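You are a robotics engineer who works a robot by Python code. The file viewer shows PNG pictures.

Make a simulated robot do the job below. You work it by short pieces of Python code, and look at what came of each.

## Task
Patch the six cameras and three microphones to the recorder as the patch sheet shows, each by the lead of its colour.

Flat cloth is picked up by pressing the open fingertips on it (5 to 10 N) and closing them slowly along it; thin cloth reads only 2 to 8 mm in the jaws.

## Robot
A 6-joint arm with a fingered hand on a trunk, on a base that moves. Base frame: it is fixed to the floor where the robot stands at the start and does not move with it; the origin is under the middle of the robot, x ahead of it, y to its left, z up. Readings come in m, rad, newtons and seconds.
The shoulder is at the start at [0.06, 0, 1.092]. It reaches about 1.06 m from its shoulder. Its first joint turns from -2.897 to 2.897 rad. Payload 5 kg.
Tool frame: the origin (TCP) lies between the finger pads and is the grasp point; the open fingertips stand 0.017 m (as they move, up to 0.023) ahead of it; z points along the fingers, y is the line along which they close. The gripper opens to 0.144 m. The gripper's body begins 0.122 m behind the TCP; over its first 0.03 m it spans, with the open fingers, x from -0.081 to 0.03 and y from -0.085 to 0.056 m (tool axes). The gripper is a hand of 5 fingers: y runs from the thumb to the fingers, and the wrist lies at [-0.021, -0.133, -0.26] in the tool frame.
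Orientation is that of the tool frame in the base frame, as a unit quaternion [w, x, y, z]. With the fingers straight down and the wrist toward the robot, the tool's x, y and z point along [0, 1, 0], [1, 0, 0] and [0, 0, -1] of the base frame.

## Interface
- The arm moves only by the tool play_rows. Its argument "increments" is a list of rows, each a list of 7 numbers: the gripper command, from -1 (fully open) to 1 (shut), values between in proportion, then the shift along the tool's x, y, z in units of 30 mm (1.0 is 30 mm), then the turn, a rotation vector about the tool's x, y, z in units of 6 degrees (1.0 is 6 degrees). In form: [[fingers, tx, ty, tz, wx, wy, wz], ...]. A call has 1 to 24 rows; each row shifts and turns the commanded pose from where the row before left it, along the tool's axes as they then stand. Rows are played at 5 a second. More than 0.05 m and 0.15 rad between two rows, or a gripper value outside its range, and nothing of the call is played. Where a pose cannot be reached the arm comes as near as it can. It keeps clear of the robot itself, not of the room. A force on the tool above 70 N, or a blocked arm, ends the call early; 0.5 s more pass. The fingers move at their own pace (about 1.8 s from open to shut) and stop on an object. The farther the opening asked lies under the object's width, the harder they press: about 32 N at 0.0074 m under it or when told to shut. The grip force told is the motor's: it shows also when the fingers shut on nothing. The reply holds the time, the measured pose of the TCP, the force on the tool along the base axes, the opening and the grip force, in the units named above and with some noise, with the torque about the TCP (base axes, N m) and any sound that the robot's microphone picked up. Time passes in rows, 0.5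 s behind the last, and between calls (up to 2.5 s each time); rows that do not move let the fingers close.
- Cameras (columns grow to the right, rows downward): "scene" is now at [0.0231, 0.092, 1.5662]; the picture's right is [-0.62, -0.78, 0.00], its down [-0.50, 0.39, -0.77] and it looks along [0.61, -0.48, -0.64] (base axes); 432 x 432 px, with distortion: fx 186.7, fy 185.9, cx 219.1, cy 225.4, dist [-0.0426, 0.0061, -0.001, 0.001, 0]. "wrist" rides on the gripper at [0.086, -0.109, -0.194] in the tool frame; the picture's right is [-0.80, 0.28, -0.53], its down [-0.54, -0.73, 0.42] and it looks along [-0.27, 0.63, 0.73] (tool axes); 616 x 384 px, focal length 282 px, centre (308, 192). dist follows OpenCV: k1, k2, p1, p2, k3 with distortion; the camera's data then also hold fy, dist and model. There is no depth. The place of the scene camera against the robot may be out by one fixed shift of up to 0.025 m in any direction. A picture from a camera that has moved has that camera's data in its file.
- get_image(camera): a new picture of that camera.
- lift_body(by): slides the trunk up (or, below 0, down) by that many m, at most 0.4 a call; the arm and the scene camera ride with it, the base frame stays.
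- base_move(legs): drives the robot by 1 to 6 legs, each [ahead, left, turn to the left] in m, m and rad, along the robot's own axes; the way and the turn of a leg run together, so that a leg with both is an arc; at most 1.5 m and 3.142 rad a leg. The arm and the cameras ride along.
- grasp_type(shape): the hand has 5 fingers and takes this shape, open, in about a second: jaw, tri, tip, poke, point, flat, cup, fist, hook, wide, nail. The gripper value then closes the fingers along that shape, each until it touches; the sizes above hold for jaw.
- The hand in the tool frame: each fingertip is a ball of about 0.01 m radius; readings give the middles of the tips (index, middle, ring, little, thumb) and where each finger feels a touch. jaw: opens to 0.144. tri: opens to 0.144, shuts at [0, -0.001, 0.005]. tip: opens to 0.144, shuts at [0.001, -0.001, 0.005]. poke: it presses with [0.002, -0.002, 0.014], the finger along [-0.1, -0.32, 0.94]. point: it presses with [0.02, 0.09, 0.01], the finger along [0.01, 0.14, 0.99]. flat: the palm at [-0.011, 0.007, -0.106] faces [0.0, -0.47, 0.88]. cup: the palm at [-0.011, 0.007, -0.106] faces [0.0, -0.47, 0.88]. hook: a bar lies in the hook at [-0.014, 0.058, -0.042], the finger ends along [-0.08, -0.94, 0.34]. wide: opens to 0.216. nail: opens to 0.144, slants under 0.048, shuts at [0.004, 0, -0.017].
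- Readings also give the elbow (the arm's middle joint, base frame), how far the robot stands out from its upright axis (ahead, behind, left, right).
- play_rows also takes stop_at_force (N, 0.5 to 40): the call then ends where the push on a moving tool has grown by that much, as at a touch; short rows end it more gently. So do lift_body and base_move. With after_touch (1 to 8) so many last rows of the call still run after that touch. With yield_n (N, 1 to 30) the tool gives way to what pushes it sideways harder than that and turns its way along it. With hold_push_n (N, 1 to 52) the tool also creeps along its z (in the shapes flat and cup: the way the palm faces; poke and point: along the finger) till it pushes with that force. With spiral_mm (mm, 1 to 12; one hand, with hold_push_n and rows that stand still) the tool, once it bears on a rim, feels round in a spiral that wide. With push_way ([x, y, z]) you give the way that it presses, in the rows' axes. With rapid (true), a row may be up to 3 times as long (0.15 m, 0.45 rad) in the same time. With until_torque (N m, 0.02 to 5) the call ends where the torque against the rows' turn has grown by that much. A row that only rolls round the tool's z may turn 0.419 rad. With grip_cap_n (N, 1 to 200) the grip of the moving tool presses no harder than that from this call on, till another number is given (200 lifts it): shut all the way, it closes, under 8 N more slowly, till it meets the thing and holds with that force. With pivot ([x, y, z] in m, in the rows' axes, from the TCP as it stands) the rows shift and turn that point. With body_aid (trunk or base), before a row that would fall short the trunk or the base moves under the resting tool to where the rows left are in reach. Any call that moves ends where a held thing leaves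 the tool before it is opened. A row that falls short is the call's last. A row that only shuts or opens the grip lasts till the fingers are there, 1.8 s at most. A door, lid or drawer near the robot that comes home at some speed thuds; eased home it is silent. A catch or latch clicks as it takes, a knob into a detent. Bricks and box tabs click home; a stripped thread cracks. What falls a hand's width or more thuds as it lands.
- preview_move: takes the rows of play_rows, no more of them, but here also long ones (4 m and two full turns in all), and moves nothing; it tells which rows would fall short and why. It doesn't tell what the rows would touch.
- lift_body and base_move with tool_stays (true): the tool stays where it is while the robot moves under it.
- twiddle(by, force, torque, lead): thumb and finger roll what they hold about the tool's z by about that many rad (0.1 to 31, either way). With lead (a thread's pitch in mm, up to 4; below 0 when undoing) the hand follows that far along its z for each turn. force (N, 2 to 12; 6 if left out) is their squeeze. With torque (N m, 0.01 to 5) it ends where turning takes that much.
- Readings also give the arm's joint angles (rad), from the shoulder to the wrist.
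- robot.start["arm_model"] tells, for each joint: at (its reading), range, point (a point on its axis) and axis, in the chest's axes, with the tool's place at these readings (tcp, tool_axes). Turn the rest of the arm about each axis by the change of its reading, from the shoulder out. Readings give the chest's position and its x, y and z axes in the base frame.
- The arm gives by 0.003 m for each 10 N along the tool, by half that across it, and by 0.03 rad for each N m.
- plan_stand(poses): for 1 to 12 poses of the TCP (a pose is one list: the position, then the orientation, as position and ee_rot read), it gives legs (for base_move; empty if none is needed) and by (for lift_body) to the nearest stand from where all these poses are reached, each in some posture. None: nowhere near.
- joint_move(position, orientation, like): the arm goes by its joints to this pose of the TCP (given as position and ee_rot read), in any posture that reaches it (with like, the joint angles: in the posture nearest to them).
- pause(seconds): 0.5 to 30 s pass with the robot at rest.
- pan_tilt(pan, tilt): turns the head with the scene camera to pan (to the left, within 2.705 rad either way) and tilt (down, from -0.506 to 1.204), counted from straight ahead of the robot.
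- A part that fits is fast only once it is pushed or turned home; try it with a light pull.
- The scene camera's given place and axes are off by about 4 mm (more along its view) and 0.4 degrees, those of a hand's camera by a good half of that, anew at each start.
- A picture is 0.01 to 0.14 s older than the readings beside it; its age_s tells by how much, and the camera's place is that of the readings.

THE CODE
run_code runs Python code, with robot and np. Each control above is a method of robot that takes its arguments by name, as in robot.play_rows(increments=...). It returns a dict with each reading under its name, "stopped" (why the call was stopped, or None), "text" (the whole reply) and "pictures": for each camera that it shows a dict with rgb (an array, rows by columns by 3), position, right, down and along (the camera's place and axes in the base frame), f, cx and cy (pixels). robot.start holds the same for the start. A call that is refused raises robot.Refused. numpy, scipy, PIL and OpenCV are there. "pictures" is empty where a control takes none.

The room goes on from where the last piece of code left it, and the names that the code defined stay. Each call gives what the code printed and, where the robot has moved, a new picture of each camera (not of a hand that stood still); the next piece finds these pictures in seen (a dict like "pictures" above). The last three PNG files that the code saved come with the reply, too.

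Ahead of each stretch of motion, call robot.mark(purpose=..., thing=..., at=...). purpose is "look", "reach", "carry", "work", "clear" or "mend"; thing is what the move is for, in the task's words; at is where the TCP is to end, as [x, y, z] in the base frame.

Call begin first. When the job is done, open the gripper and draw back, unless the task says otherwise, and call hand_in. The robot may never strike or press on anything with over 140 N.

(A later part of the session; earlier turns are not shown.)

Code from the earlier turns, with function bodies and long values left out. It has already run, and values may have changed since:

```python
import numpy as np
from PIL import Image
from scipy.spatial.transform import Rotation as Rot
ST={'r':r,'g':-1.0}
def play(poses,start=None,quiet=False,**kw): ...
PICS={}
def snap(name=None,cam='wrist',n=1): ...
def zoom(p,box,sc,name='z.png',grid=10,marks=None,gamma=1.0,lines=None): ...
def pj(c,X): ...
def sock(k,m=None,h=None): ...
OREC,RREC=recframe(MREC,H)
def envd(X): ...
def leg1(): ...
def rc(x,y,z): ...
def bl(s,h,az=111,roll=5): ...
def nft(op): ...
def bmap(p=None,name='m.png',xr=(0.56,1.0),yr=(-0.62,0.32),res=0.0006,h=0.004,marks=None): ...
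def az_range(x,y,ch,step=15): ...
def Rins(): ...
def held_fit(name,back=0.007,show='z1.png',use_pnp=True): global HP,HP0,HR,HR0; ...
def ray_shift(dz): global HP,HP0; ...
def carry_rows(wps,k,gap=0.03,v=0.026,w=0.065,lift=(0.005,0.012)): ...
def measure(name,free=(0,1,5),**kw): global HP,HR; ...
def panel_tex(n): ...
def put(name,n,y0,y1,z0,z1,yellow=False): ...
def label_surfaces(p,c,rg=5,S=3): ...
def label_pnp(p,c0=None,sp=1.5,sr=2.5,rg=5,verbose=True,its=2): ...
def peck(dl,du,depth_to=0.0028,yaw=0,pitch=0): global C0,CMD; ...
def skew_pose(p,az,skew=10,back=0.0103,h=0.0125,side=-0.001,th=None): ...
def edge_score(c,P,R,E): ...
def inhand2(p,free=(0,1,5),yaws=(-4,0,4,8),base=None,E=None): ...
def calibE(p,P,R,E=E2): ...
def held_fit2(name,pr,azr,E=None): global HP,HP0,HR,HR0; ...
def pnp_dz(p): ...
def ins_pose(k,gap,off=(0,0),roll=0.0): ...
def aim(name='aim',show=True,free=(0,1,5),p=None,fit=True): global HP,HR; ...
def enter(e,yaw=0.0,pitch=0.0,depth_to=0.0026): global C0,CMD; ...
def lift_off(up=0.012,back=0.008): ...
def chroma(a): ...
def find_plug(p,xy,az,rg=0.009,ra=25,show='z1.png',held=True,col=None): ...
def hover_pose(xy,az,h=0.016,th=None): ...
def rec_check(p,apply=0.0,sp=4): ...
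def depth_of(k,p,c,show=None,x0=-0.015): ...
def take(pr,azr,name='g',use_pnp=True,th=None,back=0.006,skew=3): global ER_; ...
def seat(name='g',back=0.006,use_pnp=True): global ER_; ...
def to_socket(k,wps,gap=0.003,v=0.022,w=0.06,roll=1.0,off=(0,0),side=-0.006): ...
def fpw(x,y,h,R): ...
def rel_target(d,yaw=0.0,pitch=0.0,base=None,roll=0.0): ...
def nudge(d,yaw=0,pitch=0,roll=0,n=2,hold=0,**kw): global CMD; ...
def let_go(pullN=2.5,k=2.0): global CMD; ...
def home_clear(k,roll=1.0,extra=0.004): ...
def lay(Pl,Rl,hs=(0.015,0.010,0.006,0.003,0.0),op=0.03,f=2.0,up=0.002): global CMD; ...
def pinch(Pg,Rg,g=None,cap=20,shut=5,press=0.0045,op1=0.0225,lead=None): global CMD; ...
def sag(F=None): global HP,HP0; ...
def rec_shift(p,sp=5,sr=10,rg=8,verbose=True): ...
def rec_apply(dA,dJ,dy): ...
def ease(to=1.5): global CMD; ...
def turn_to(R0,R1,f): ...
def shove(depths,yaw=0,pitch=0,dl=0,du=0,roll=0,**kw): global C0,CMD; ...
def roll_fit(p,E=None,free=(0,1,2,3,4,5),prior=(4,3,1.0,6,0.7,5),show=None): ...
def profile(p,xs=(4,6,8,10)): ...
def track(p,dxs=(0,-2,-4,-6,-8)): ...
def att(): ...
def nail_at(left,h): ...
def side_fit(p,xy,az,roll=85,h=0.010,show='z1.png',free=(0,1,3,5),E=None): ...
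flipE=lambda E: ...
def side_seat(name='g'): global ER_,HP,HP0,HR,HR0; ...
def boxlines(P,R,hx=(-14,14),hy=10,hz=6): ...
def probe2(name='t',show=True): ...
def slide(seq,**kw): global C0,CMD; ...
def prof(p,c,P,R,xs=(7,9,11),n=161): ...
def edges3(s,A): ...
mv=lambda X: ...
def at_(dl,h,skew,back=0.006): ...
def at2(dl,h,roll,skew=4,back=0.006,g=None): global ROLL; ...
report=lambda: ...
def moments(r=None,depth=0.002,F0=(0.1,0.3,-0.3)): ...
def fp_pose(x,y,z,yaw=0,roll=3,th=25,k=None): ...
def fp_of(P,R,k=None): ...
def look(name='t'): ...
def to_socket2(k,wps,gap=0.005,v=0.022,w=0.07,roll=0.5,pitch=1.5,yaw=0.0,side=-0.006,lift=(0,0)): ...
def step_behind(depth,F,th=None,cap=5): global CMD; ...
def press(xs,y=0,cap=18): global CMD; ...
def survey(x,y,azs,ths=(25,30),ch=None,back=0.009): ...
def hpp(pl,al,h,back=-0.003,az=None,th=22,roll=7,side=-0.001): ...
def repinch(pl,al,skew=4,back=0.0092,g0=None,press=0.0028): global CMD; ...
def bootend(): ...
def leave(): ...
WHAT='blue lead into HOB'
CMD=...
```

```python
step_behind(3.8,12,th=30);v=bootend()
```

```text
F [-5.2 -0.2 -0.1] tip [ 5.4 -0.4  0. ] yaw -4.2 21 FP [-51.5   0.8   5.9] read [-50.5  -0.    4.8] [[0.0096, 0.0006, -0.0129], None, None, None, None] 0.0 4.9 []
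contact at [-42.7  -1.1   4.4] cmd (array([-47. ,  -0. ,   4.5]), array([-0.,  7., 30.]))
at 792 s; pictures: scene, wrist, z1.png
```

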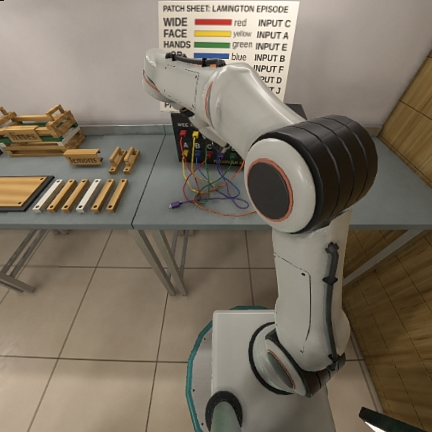

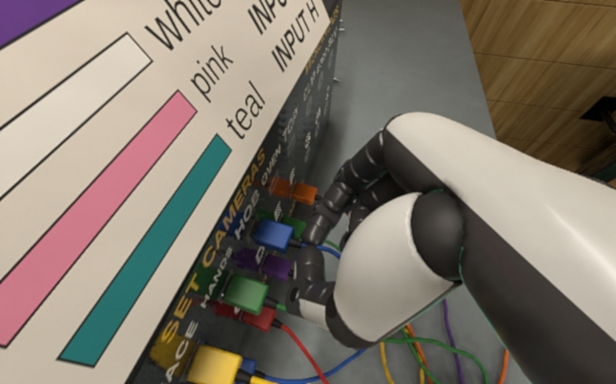

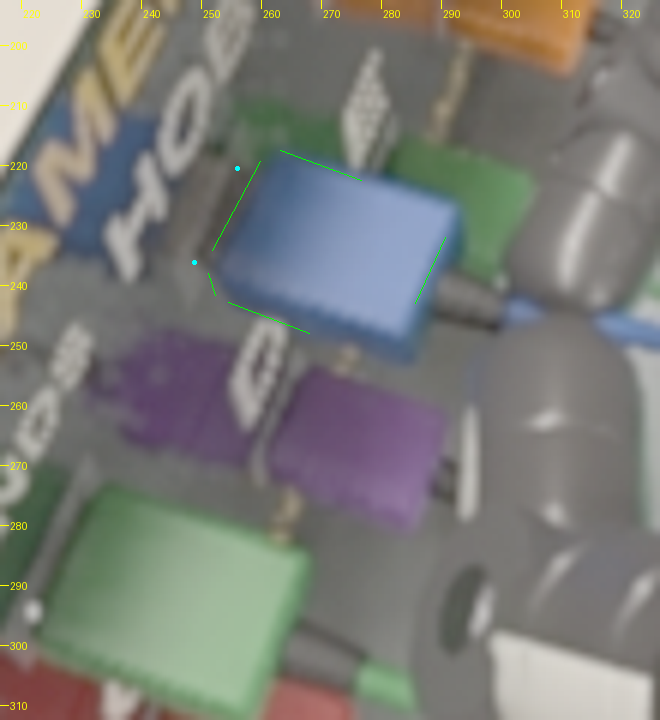

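```python
ps=[(*fp_pose(x_,y_,z_,0,7,30),1) for x_,y_,z_ in ((-47.6,-0.9,5.5),(-47.2,-1.8,6.4),(-45.8,-2.2,6.7),(-44.2,-2.3,6.6),(-42.6,-2.3,6.5),(-42.6,-2.3,6.5),(-42.6,-2.3,6.5))]
robot.mark(purpose='work',thing=WHAT+': press home',at=ps[-1][0].tolist())
r=play(ps,start=CMD,grip_cap_n=18,quiet=True);CMD=ps[-1][:2];look();v=bootend()
```

```text
F [-11.5   0.3   0.3] tip [ 4.2 -0.1  0. ] yaw -2.2 19 FP [-48.5  -0.2   8.2] read [-47.4  -0.8   8. ] [[0.0078, -0.0002, -0.0136], None, None, None, [0.0092, -0.0061, -0.0143]] 0.0 13.7 []
contact at [-41.1   1.9   8.5] cmd (array([-42.6,  -2.3,   6.5]), array([-0.,  7., 30.]))
at 794 s; pictures: scene, wrist, z1.png
```

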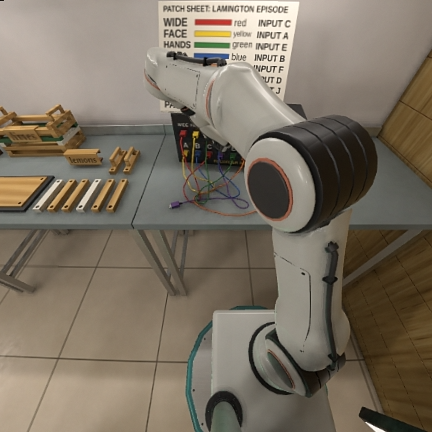

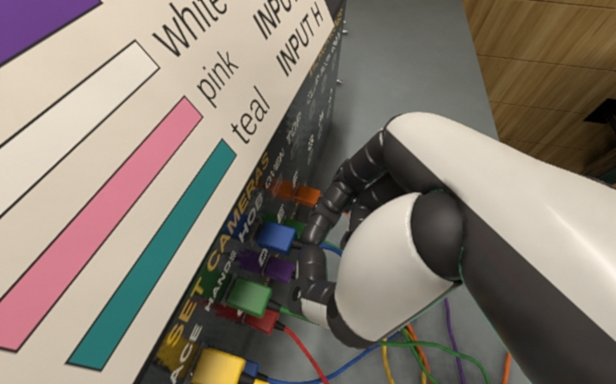

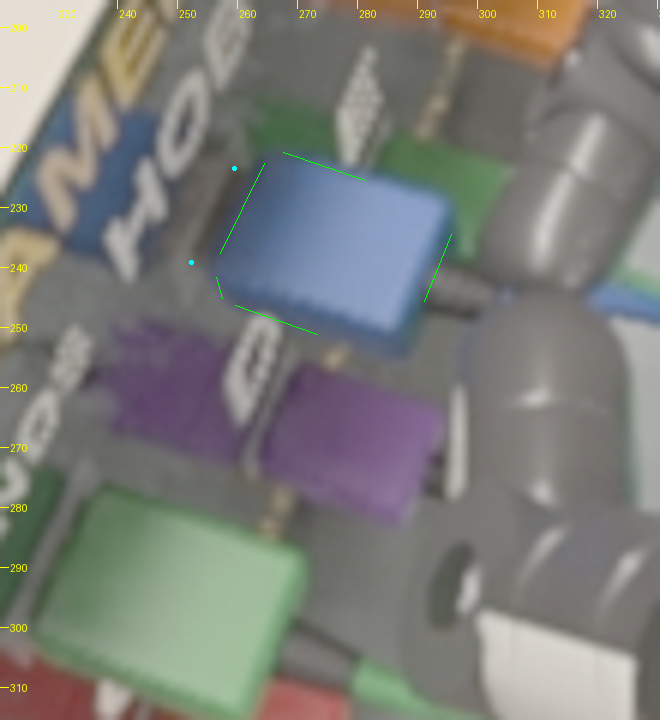

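```python
ps=[(*fp_pose(x_,y_,z_,0,7,30),1) for x_,y_,z_ in ((-42.7,-3.3,5.6),(-42.3,-4.2,4.8),(-41.2,-4.4,4.5),(-40,-4.3,4.4),(-40,-4.3,4.4),(-40,-4.3,4.4))]
r=play(ps,start=CMD,quiet=True);CMD=ps[-1][:2];look();v=bootend()
```

```text
F [-10.1   0.8   0.3] tip [ 4.4 -0.7  0. ] yaw -1.6 19 FP [-48.3  -3.9   6. ] read [-45.2  -3.2   4.4] [[0.0083, -0.002, -0.0147], None, None, None, [0.0092, -0.0075, -0.014]] 0.0 18.2 []
contact at [-38.9   1.    5.5] cmd (array([-40. ,  -4.3,   4.4]), array([-0.,  7., 30.]))
at 795 s; pictures: scene, wrist, z1.png
```

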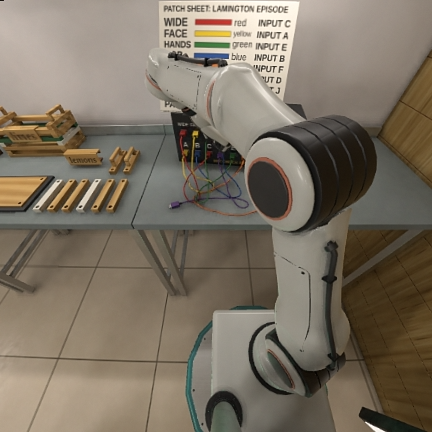

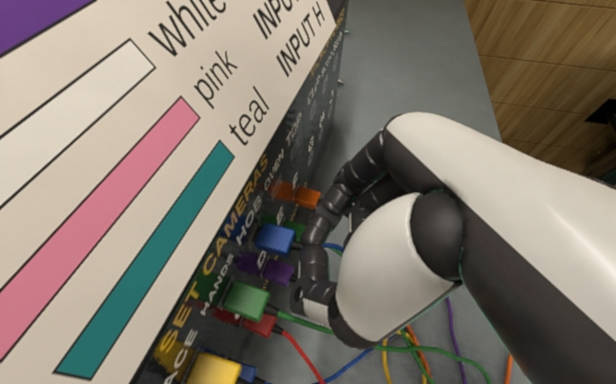

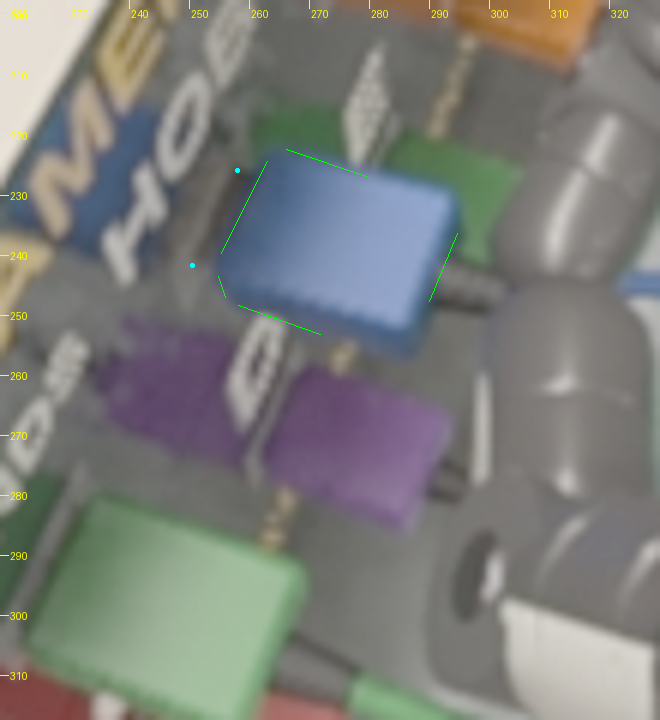

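```python
p=snap('t',n=10);d=rec_shift(p);print(ST['r']['text'])
s=snap('s2','scene',n=8);zoom(s,(150,0,330,180),6,'z2.png',gamma=0.8)
```

```text
labels FACE:0.97 HANDS:0.94 HOB:0.92 OVEN:0.86 TOP:0.91 CLIP:0.89 BOOM:0.90 PAN:0.85 C:0.61 G:0.93 H:0.87 J:0.92 SET:0.95 CAM:0.83 | shift [-3.7 -0.6  1.7] rot [ 1.1 -4.  -8.5]
{'A': [4.6, 0.4, -1.6], 'WIDE': [4.5, 0.3, -1.6], 'E': [2.8, 0.4, -1.8], 'J': [0.9, 0.4, -2.1]}
t: 795.0
position: [0.8597, -0.285, 0.9844]
ee_rot: [-0.002, 0.939, -0.216, 0.267]
ft_force: [-7.5, 4.8, 0.8]
mean force: [-8.83, 4.96, 0.28]
ft_torque: [-0.08, -0.21, 0.02]
opening: 0.0
finger_force: 18.2
shape: nail
fingertips: [[0.0068, 0.0054, -0.0162], [-0.0115, -0.0028, -0.0825], [-0.0358, -0.0054, -0.0923], [-0.0532, -0.0081, -0.1001], [0.0014, -0.0108, -0.0186]]
touch: [[0.0083, -0.002, -0.0147], -, -, -, [0.0092, -0.0075, -0.014]]
joint angles: [-0.525, 0.34, 0.0, 1.306, -1.283, 1.815, 1.909]
elbow: [0.3664, -0.2185, 1.2026]
joints allow a turn about the tool's z of: [1.745, -1.92]
trunk travel left (down, up): [-0.294, 0.296]
robot x, y, heading: [0.1563, -0.2333, -0.306]
stands out: [0.697, 0.319, 0.344, 0.319]
chest position: [0.1565, -0.2345, 0.8844]
chest axes: [[0.9548, -0.2972, -0.0002], [0.2972, 0.9548, -0.0012], [0.0006, 0.0011, 1.0]]
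head pan, tilt: [0.002, 0.901]
stops so far: 1
at 795 s; pictures: z2.png
```

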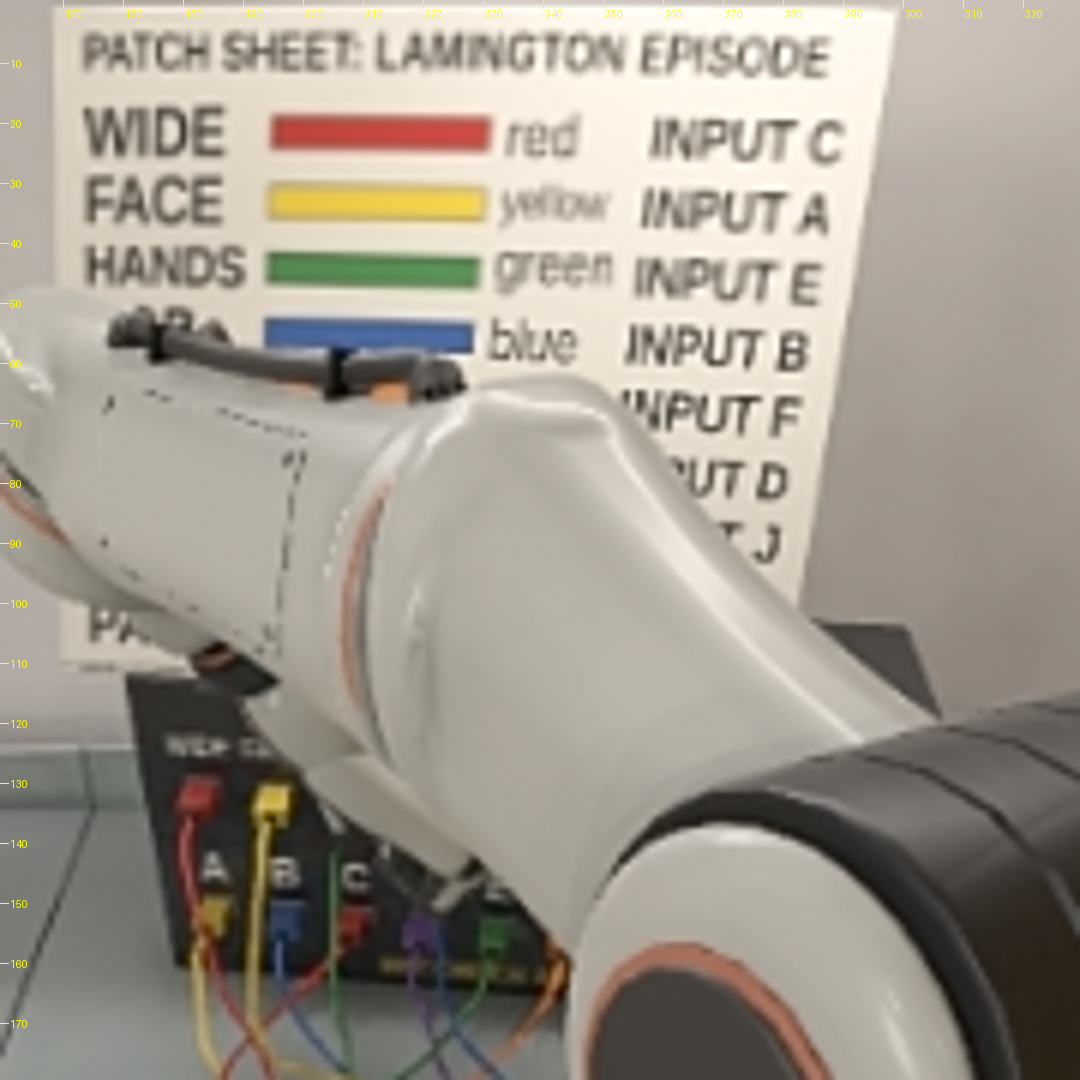

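```python
rec_apply(4.1,0.6,0.3)
(x,y,z),(yw,rl,th)=fp_of(*CMD);print(x,y,z)
seq=[(0.2,0,-1.2),(0.4,-0.8,-2.0),(0.5,-1.8,-1.2),(0.6,-2.0,0.3),(0.7,-1.0,1.6),(0.8,0.6,1.2),(0.9,1.4,-0.3),(1.0,0.8,-1.4),(1.0,0,-0.6),(1.0,0,-0.6),(1.0,0,-0.6)]
ps=[(*fp_pose(x+a_,y+b_,z+c_,yw,rl,th),1) for a_,b_,c_ in seq]
r=play(ps,start=CMD,quiet=True);CMD=ps[-1][:2];look();v=bootend();moments(depth=0.003)
```

```text
moved {'A': [3.9, 0.9, 0.0], 'J': [0.4, 0.9, 0.0]}
recorder since start: left end [48.7  8.2] right end -6.4 yaw -6.63
-42.6 -5.5 4.4
F [-10.2  -0.    0.3] tip [ 4.3 -0.3  0. ] yaw 0.3 19 FP [-47.9  -4.9   4.7] read [-47.   -5.5   4.8] [[0.0083, -0.002, -0.0141], None, None, None, [0.0088, -0.0071, -0.0139]] 0.0 17.8 []
contact at [-40.8  -1.4   5.5] cmd (array([-41.6,  -5.5,   3.8]), array([ 0.5,  7. , 30. ]))
   moments at the slot [ 0.002 -0.011 -0.024]
at 797 s; pictures: scene, wrist, z1.png
```

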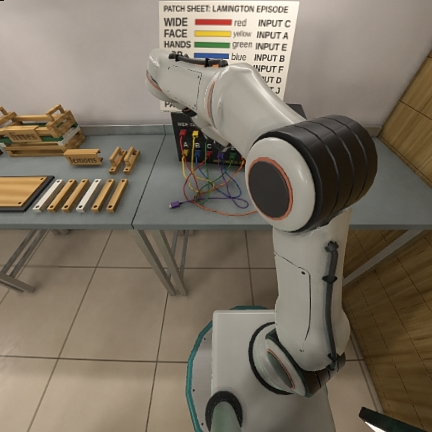

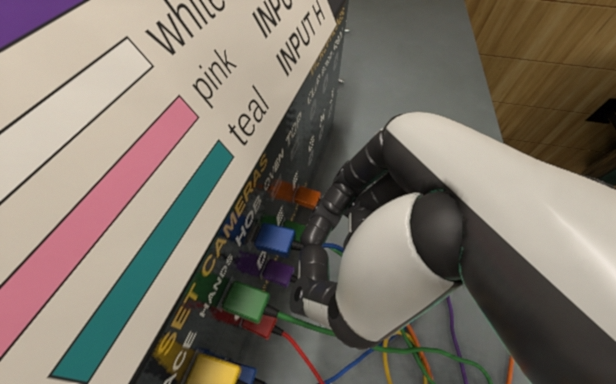

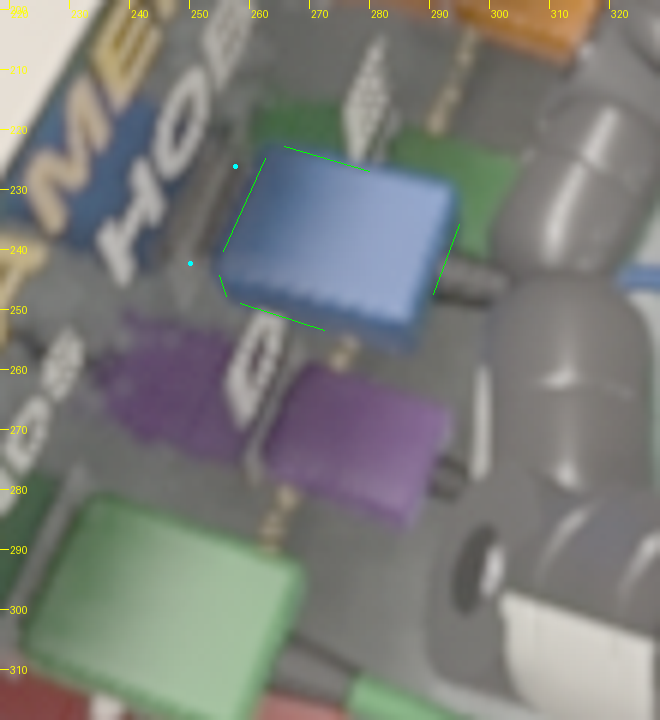

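```python
d1=rec_shift(snap('t1',n=10));s1=snap('s1','scene',n=12)
(x,y,z),(yw,rl,th)=fp_of(*CMD)
ps=[(*fp_pose(x-a_,y+b_,z+c_,yw,rl,th),1) for a_,b_,c_ in ((2,0.3,0.4),(4,0.6,0.8),(5.5,0.8,1.0),(5.5,0.8,1.0),(5.5,0.8,1.0))]
robot.mark(purpose='mend',thing=WHAT+': ease off, the recorder gives way',at=ps[-1][0].tolist())
r=play(ps,start=CMD,quiet=True);CMD=ps[-1][:2];look();d2=rec_shift(PICS['t']);s2=snap('s2','scene',n=12)
df=np.abs(s1['rgb'].astype(int)-s2['rgb']).sum(2);Image.fromarray(np.clip(df*4,0,255).astype(np.uint8)).crop((150,0,330,220)).resize((900,1100),Image.BICUBIC).save('z2.png')
```

```text
labels FACE:0.96 HANDS:0.94 HOB:0.91 OVEN:0.87 TOP:0.91 CLIP:0.90 BOOM:0.91 PAN:0.86 C:0.61 G:0.92 H:0.91 J:0.90 SET:0.95 CAM:0.84 | shift [-0.9  0.7 -0.1] rot [ 0.4 -0.4 -2.6]
{'A': [1.3, -0.7, 0.2], 'WIDE': [1.3, -0.7, 0.2], 'E': [0.9, -0.6, 0.1], 'J': [0.4, -0.6, -0.1]}
F [-0.3 -1.1 -0.6] tip [ 6.4 -0.7  0. ] yaw -1.7 20 FP [-49.4  -3.9   5. ] read [-49.2  -4.    4.2] [[0.0104, -0.0011, -0.0141], None, None, None, None] 0.0 17.6 []
labels FACE:0.96 HANDS:0.94 HOB:0.92 OVEN:0.87 TOP:0.90 CLIP:0.90 BOOM:0.91 PAN:0.84 C:0.63 D:0.94 F:0.93 G:0.93 H:0.89 J:0.90 SET:0.95 CAM:0.85 | shift [-0.4  0.6  0.7] rot [ 2.4 -0.6 -1.1]
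{'A': [0.3, -0.0, -0.6], 'WIDE': [0.4, -0.2, -0.6], 'E': [0.1, 0.0, -1.0], 'J': [-0.2, 0.0, -1.5]}
at 798 s; pictures: scene, wrist, z1.png, z2.png
```

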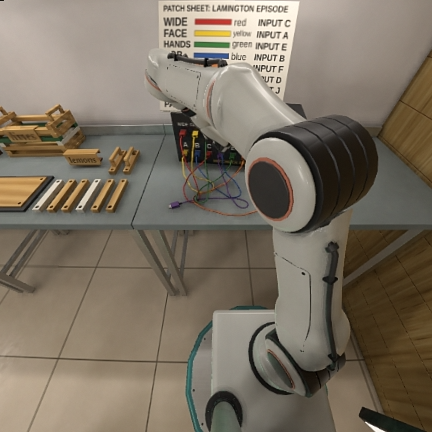

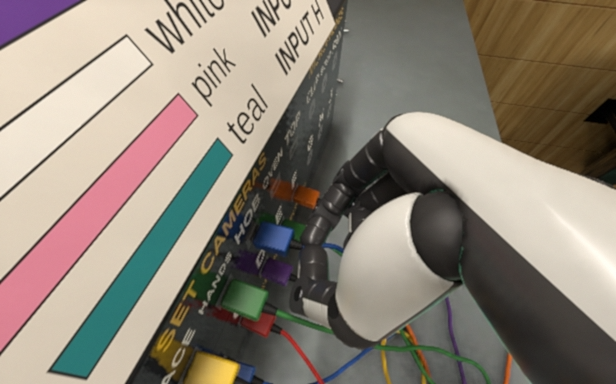

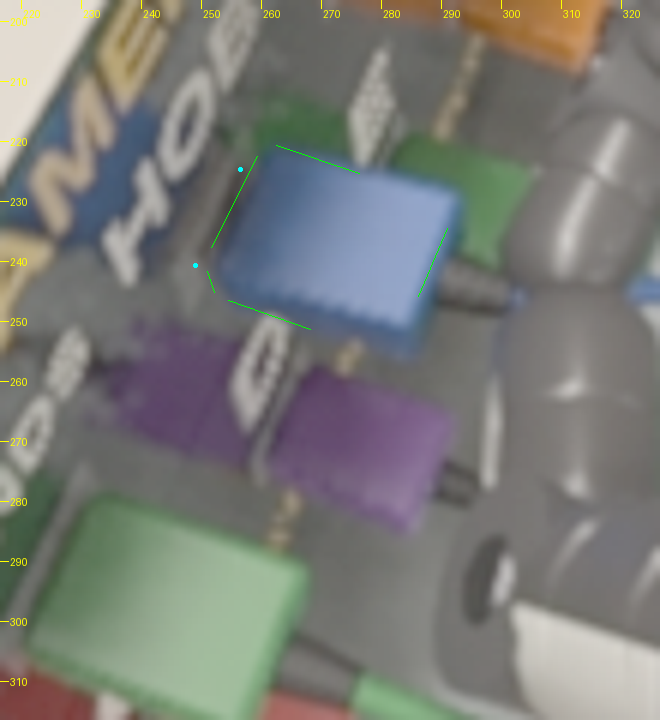

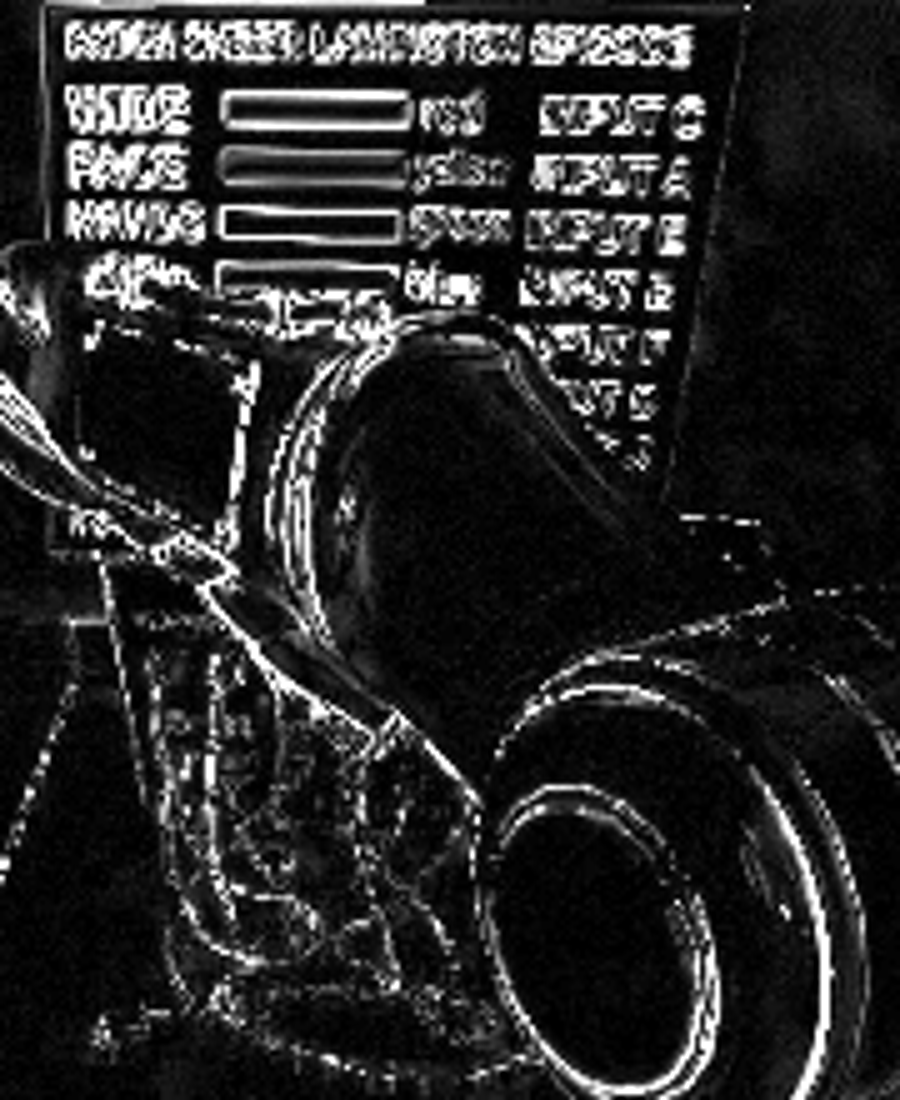

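```python
(x,y,z),(yw,rl,th)=fp_of(*CMD);print(x,y,z)
ps=[(*fp_pose(x_,-4.8,z_,yw,rl,th),1) for x_,z_ in ((-35.5,3.9),(-35.5,3.9),(-38.5,4.1),(-38.5,4.1),(-38.5,4.1))]
robot.mark(purpose='work',thing=WHAT+': press home',at=ps[-1][0].tolist())
r=play(ps,start=CMD,quiet=True);CMD=ps[-1][:2];look();v=bootend();d2=rec_shift(PICS['t'])
```

```text
-47.1 -4.7 4.8
F [-13.4   0.3  -0.6] tip [ 7.7 -0.4  0. ] yaw -1.0 21 FP [-46.7  -3.3   5.7] read [-44.9  -3.7   4.8] [[0.008, -0.0011, -0.0154], None, None, None, [0.009, -0.0066, -0.0137]] 0.0 18.1 []
contact at [-39.   -0.3   5.8] cmd (array([-38.5,  -4.8,   4.1]), array([ 0.5,  7. , 30. ]))
labels FACE:0.97 HANDS:0.94 HOB:0.91 OVEN:0.84 TOP:0.90 CLIP:0.88 BOOM:0.90 PAN:0.88 C:0.65 G:0.92 H:0.90 J:0.90 SET:0.95 CAM:0.81 | shift [-2.1  0.6  0.9] rot [ 1.5 -2.2 -6.7]
{'A': [2.9, -0.5, -0.7], 'WIDE': [2.8, -0.7, -0.7], 'E': [1.6, -0.5, -1.1], 'J': [0.2, -0.5, -1.5]}
at 800 s; pictures: scene, wrist, z1.png
```

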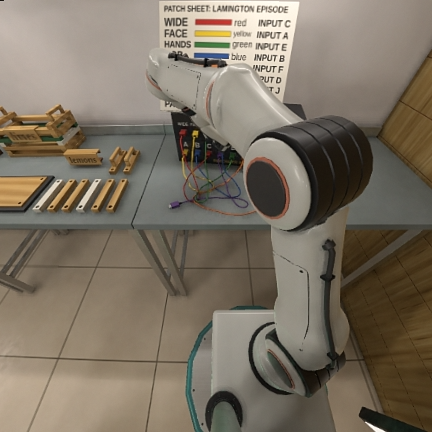

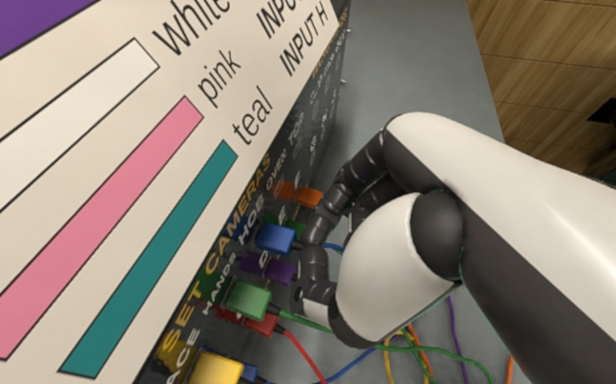

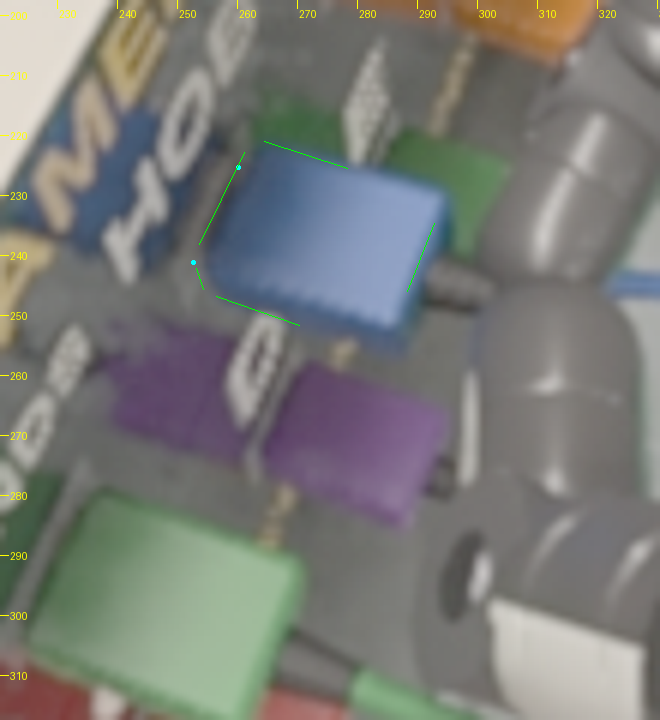

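```python
import inspect
look()
p=PICS['t']
from PIL import Image
Image.fromarray(p['rgb'].astype('uint8')).resize((1232,768),Image.LANCZOS).save('w.png')
print(fp_of(*CMD)); print(ST['r']['text'])
```

```text
F [-13.4   0.3  -0.6] tip [ 7.7 -0.2  0. ] yaw -0.6 21 FP [-46.7  -3.3   5.7] read [-44.9  -3.7   4.8] [[0.008, -0.0011, -0.0154], None, None, None, [0.009, -0.0066, -0.0137]] 0.0 18.1 []
(array([-38.5,  -4.8,   4.1]), array([ 0.5,  7. , 30. ]))
t: 799.7
position: [0.8628, -0.2852, 0.9836]
ee_rot: [-0.002, 0.939, -0.217, 0.267]
ft_force: [-12.3, 6.0, -0.6]
mean force: [-12.01, 5.97, -0.63]
ft_torque: [-0.1, -0.24, 0.01]
opening: 0.0
finger_force: 18.1
shape: nail
fingertips: [[0.0062, 0.0053, -0.0172], [-0.0115, -0.0028, -0.0825], [-0.0358, -0.0054, -0.0923], [-0.0532, -0.0081, -0.1001], [0.0014, -0.0108, -0.0186]]
touch: [[0.008, -0.0011, -0.0154], -, -, -, [0.009, -0.0066, -0.0137]]
joint angles: [-0.524, 0.351, 0.0, 1.295, -1.281, 1.813, 1.909]
elbow: [0.3676, -0.2187, 1.2032]
joints allow a turn about the tool's z of: [1.745, -1.92]
trunk travel left (down, up): [-0.294, 0.296]
robot x, y, heading: [0.1562, -0.2334, -0.306]
stands out: [0.701, 0.319, 0.345, 0.319]
chest position: [0.1573, -0.2327, 0.884]
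chest axes: [[0.9548, -0.2973, -0.0001], [0.2973, 0.9548, -0.0013], [0.0005, 0.0012, 1.0]]
head pan, tilt: [0.002, 0.901]
stops so far: 1
at 800 s; pictures: z1.png, w.png
```

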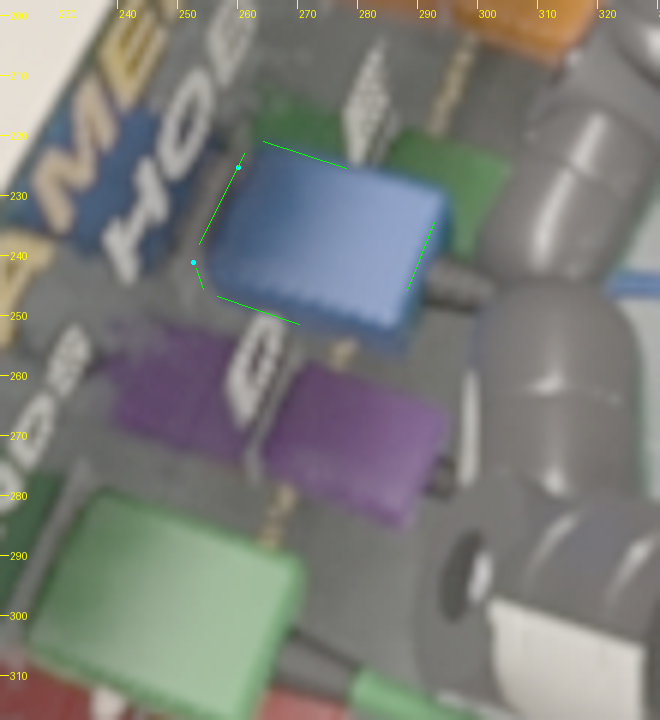

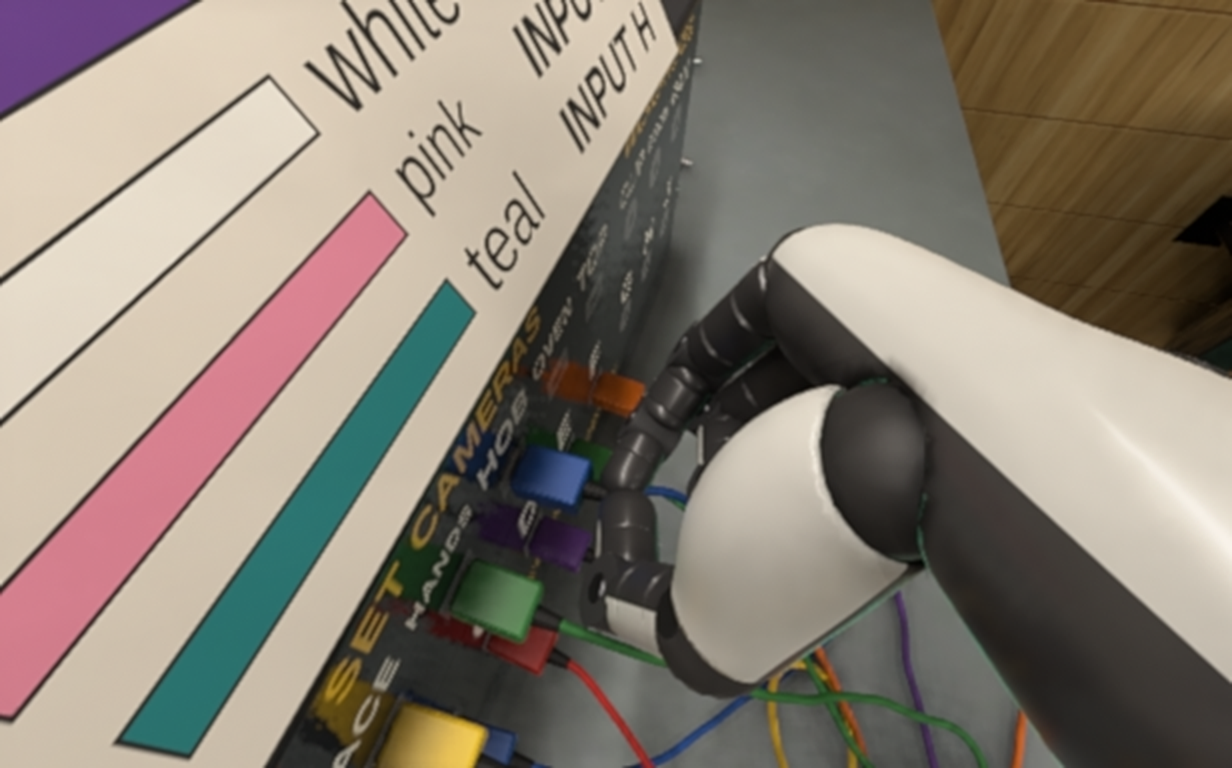

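```python
p=snap('t',n=12);c=label_pnp(p,verbose=False)
def box_lines(c,k,d,pitch=0):
    P=sock(k)+RREC[:,0]*(d*1e-3-0.009);R=RREC@Rot.from_euler('y',-pitch,degrees=True).as_matrix()
    q=lambda x,y,z:P+R@np.array([x,y,z])*1e-3
    L=[[q(0,-9.5,5.7),q(-27.6,-9.5,5.7),q(-27.6,9.3,5.7),q(0,9.3,5.7),q(0,-9.5,5.7)],[q(-27.6,9.3,5.7),q(-27.6,9.3,-5.7),q(0,9.3,-5.7),q(0,9.3,5.7)],[q(-27.6,0,0),q(-38,0,0)]]
    return [pj(c,np.array(l)) for l in L]
ims=[]
for d in (5.5,8.4):
    ims.append(zoom(c,(215,210,310,330),7,None,gamma=0.5,lines=box_lines(c,'HOB',d)+box_lines(c,'HANDS',8.4,2)))
im=Image.new('RGB',(ims[0].width*2,ims[0].height));im.paste(ims[0],(0,0));im.paste(ims[1],(ims[0].width,0));im.save('z1.png')
```

```text
at 800 s; pictures: z1.png
```

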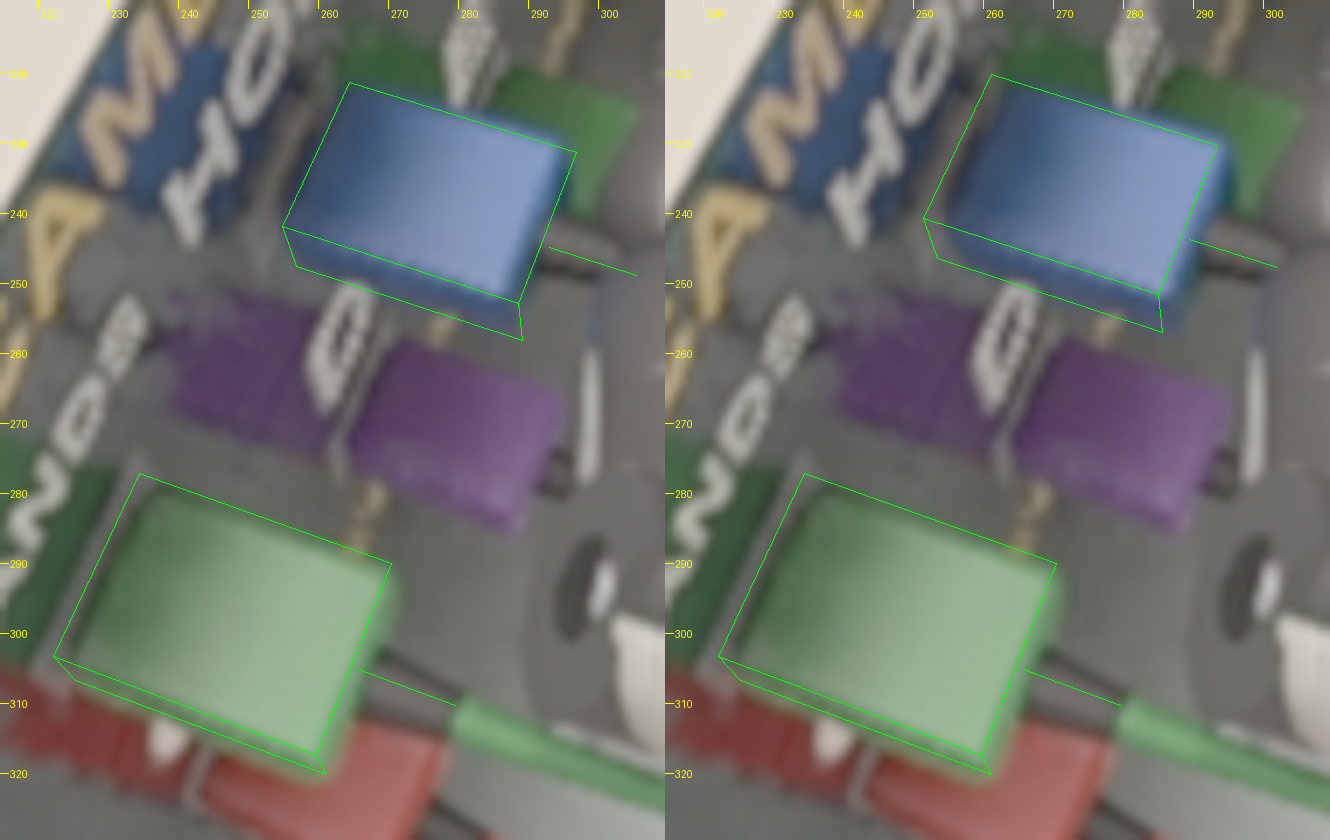

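```python
rec_apply(2.2,0,-0.3)
print(fp_of(*CMD))
(x,y,z),(yw,rl,th)=fp_of(*CMD)
ps=[(*fp_pose(x-5,y+0.5,z+0.5,yw,rl,th),1),(*fp_pose(x-8,y+1,z+1,yw,rl,th),1),(*fp_pose(x-8,y+1,z+1,yw,rl,th),1),(*fp_pose(x+3,y+1.5,z+0.8,yw,rl,th),1),(*fp_pose(x+3,y+1.5,z+0.8,yw,rl,th),1),(*fp_pose(x-1,y+1.5,z+0.8,yw,rl,th),1),(*fp_pose(x-4,y+1.5,z+0.8,yw,rl,th),1),(*fp_pose(x-4,y+1.5,z+0.8,yw,rl,th),1)]
robot.mark(purpose='work',thing=WHAT+': press home',at=ps[3][0].tolist())
r=play(ps,start=CMD,quiet=True);CMD=ps[-1][:2];look();print(r['text'][:400]);rec_shift(PICS['t'])
```

```text
moved {'A': [2.2, 0.0, 0.0], 'J': [-0.0, 0.0, 0.0]}
recorder since start: left end [51.1  7.9] right end -6.7 yaw -6.95
(array([-39.8,  -5.1,   4.1]), array([ 0.8,  7. , 30. ]))
F [-5.1 -1.6 -1.6] tip [ 7.6 -0.3  0. ] yaw -1.0 22 FP [-47.8  -3.    6.1] read [-47.7  -3.    5.8] [[0.0092, -0.0012, -0.0143], None, None, None, [0.0091, -0.0068, -0.0136]] 0.0 17.8 []
t: 801.5
position: [0.8623, -0.2832, 0.9831]
ee_rot: [-0.003, 0.939, -0.217, 0.267]
ft_force: [-5.3, 0.7, -1.6]
ft_torque: [-0.03, -0.08, -0.04]
opening: 0.0
finger_force: 17.8
shape: nail
fingertips: [[0.0054, 0.0049, -0.0161], [-0.0115, -0.0028, -0.0825], [-0.0358, -0.0054, -0.0923], [-0.0532, -0.0081, -0.1001], [0.0014, -0.0108, -0.0186]]
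touch: [[0.0092, -0.0012, -0.0143], -, -, -, [0.0091, -0
labels FACE:0.96 HANDS:0.94 HOB:0.91 OVEN:0.87 TOP:0.91 CLIP:0.90 BOOM:0.90 PAN:0.87 C:0.62 G:0.91 H:0.90 J:0.91 SET:0.95 CAM:0.81 | shift [-0.2  0.3  0.2] rot [ 1.8 -0.1 -1.2]
{'A': [0.3, 0.1, -0.1], 'WIDE': [0.3, -0.0, -0.0], 'E': [0.1, 0.1, -0.4], 'J': [-0.2, 0.2, -0.8]}
at 802 s; pictures: scene, wrist, z1.png
```

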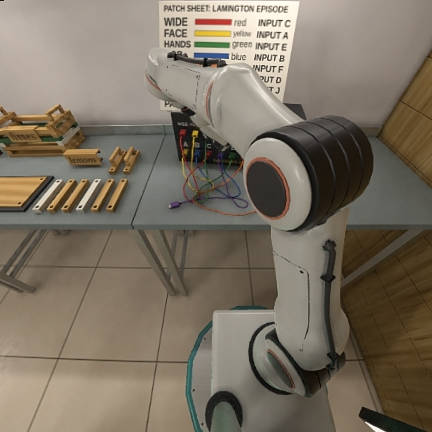

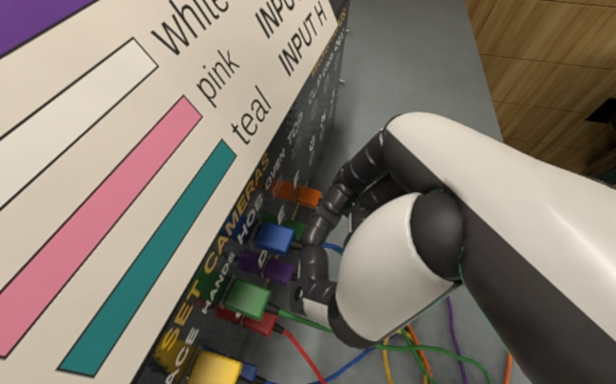

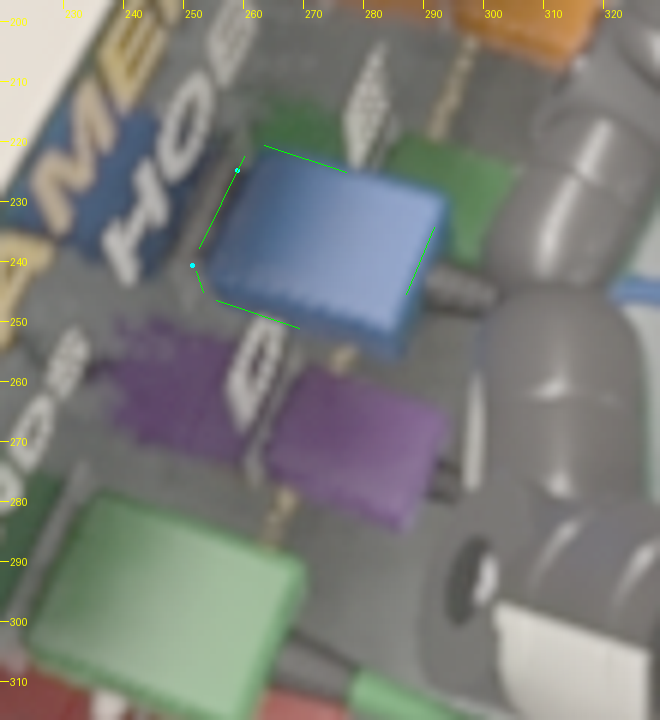

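```python
g=robot.get_image(camera='wrist');print(g.keys());print(g['text'][:600])
moments(depth=0.003);bootend()
r0=dict(ft_force=[-12.01,5.97,-0.63],ft_torque=[-0.1,-0.24,0.01],position=[0.8628,-0.2852,0.9836]);moments(r0,depth=0.003)
```

```text
dict_keys(['stopped', 'text', 'taken', 'pictures'])
taken
   moments at the slot [-0.012 -0.085  0.039]
contact at [-40.9   0.6   6.6] cmd (array([-43.8,  -3.6,   4.9]), array([ 0.8,  7. , 30. ]))
   moments at the slot [ 0.013 -0.132 -0.026]
at 802 s; pictures: none, as the robot has not moved
```

```python
(x,y,z),(yw,rl,th)=fp_of(*CMD)
ps=[(*fp_pose(x-1,y-0.5,z-1.5,yw,rl,th),1),(*fp_pose(x,y-0.8,z-3,yw,rl,th),1),(*fp_pose(x+2.5,y-1,z-3.8,yw,rl,th),1),(*fp_pose(x+4.5,y-1,z-4.2,yw,rl,th),1),(*fp_pose(x+4.5,y-1,z-4.2,yw,rl,th),1),(*fp_pose(x+4.5,y-1,z-4.2,yw,rl,th),1)]
robot.mark(purpose='work',thing=WHAT+': press home',at=ps[-1][0].tolist())
r=play(ps,start=CMD,quiet=True);CMD=ps[-1][:2];look();moments(depth=0.003);bootend()
```

```text
F [-9.4 -0.6  0.2] tip [8.1 1.  0. ] yaw 2.0 20 FP [-45.5  -3.3   2.9] read [-43.8  -2.4   2.3] [[0.009, -0.0017, -0.0138], None, None, None, [0.0088, -0.0076, -0.0133]] 0.0 17.5 ['heard: snap']
   moments at the slot [ 0.01  -0.005  0.047]
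contact at [-37.1   1.8   2.8] cmd (array([-39.3,  -4.6,   0.7]), array([ 0.8,  7. , 30. ]))
at 803 s; pictures: scene, wrist, z1.png
```

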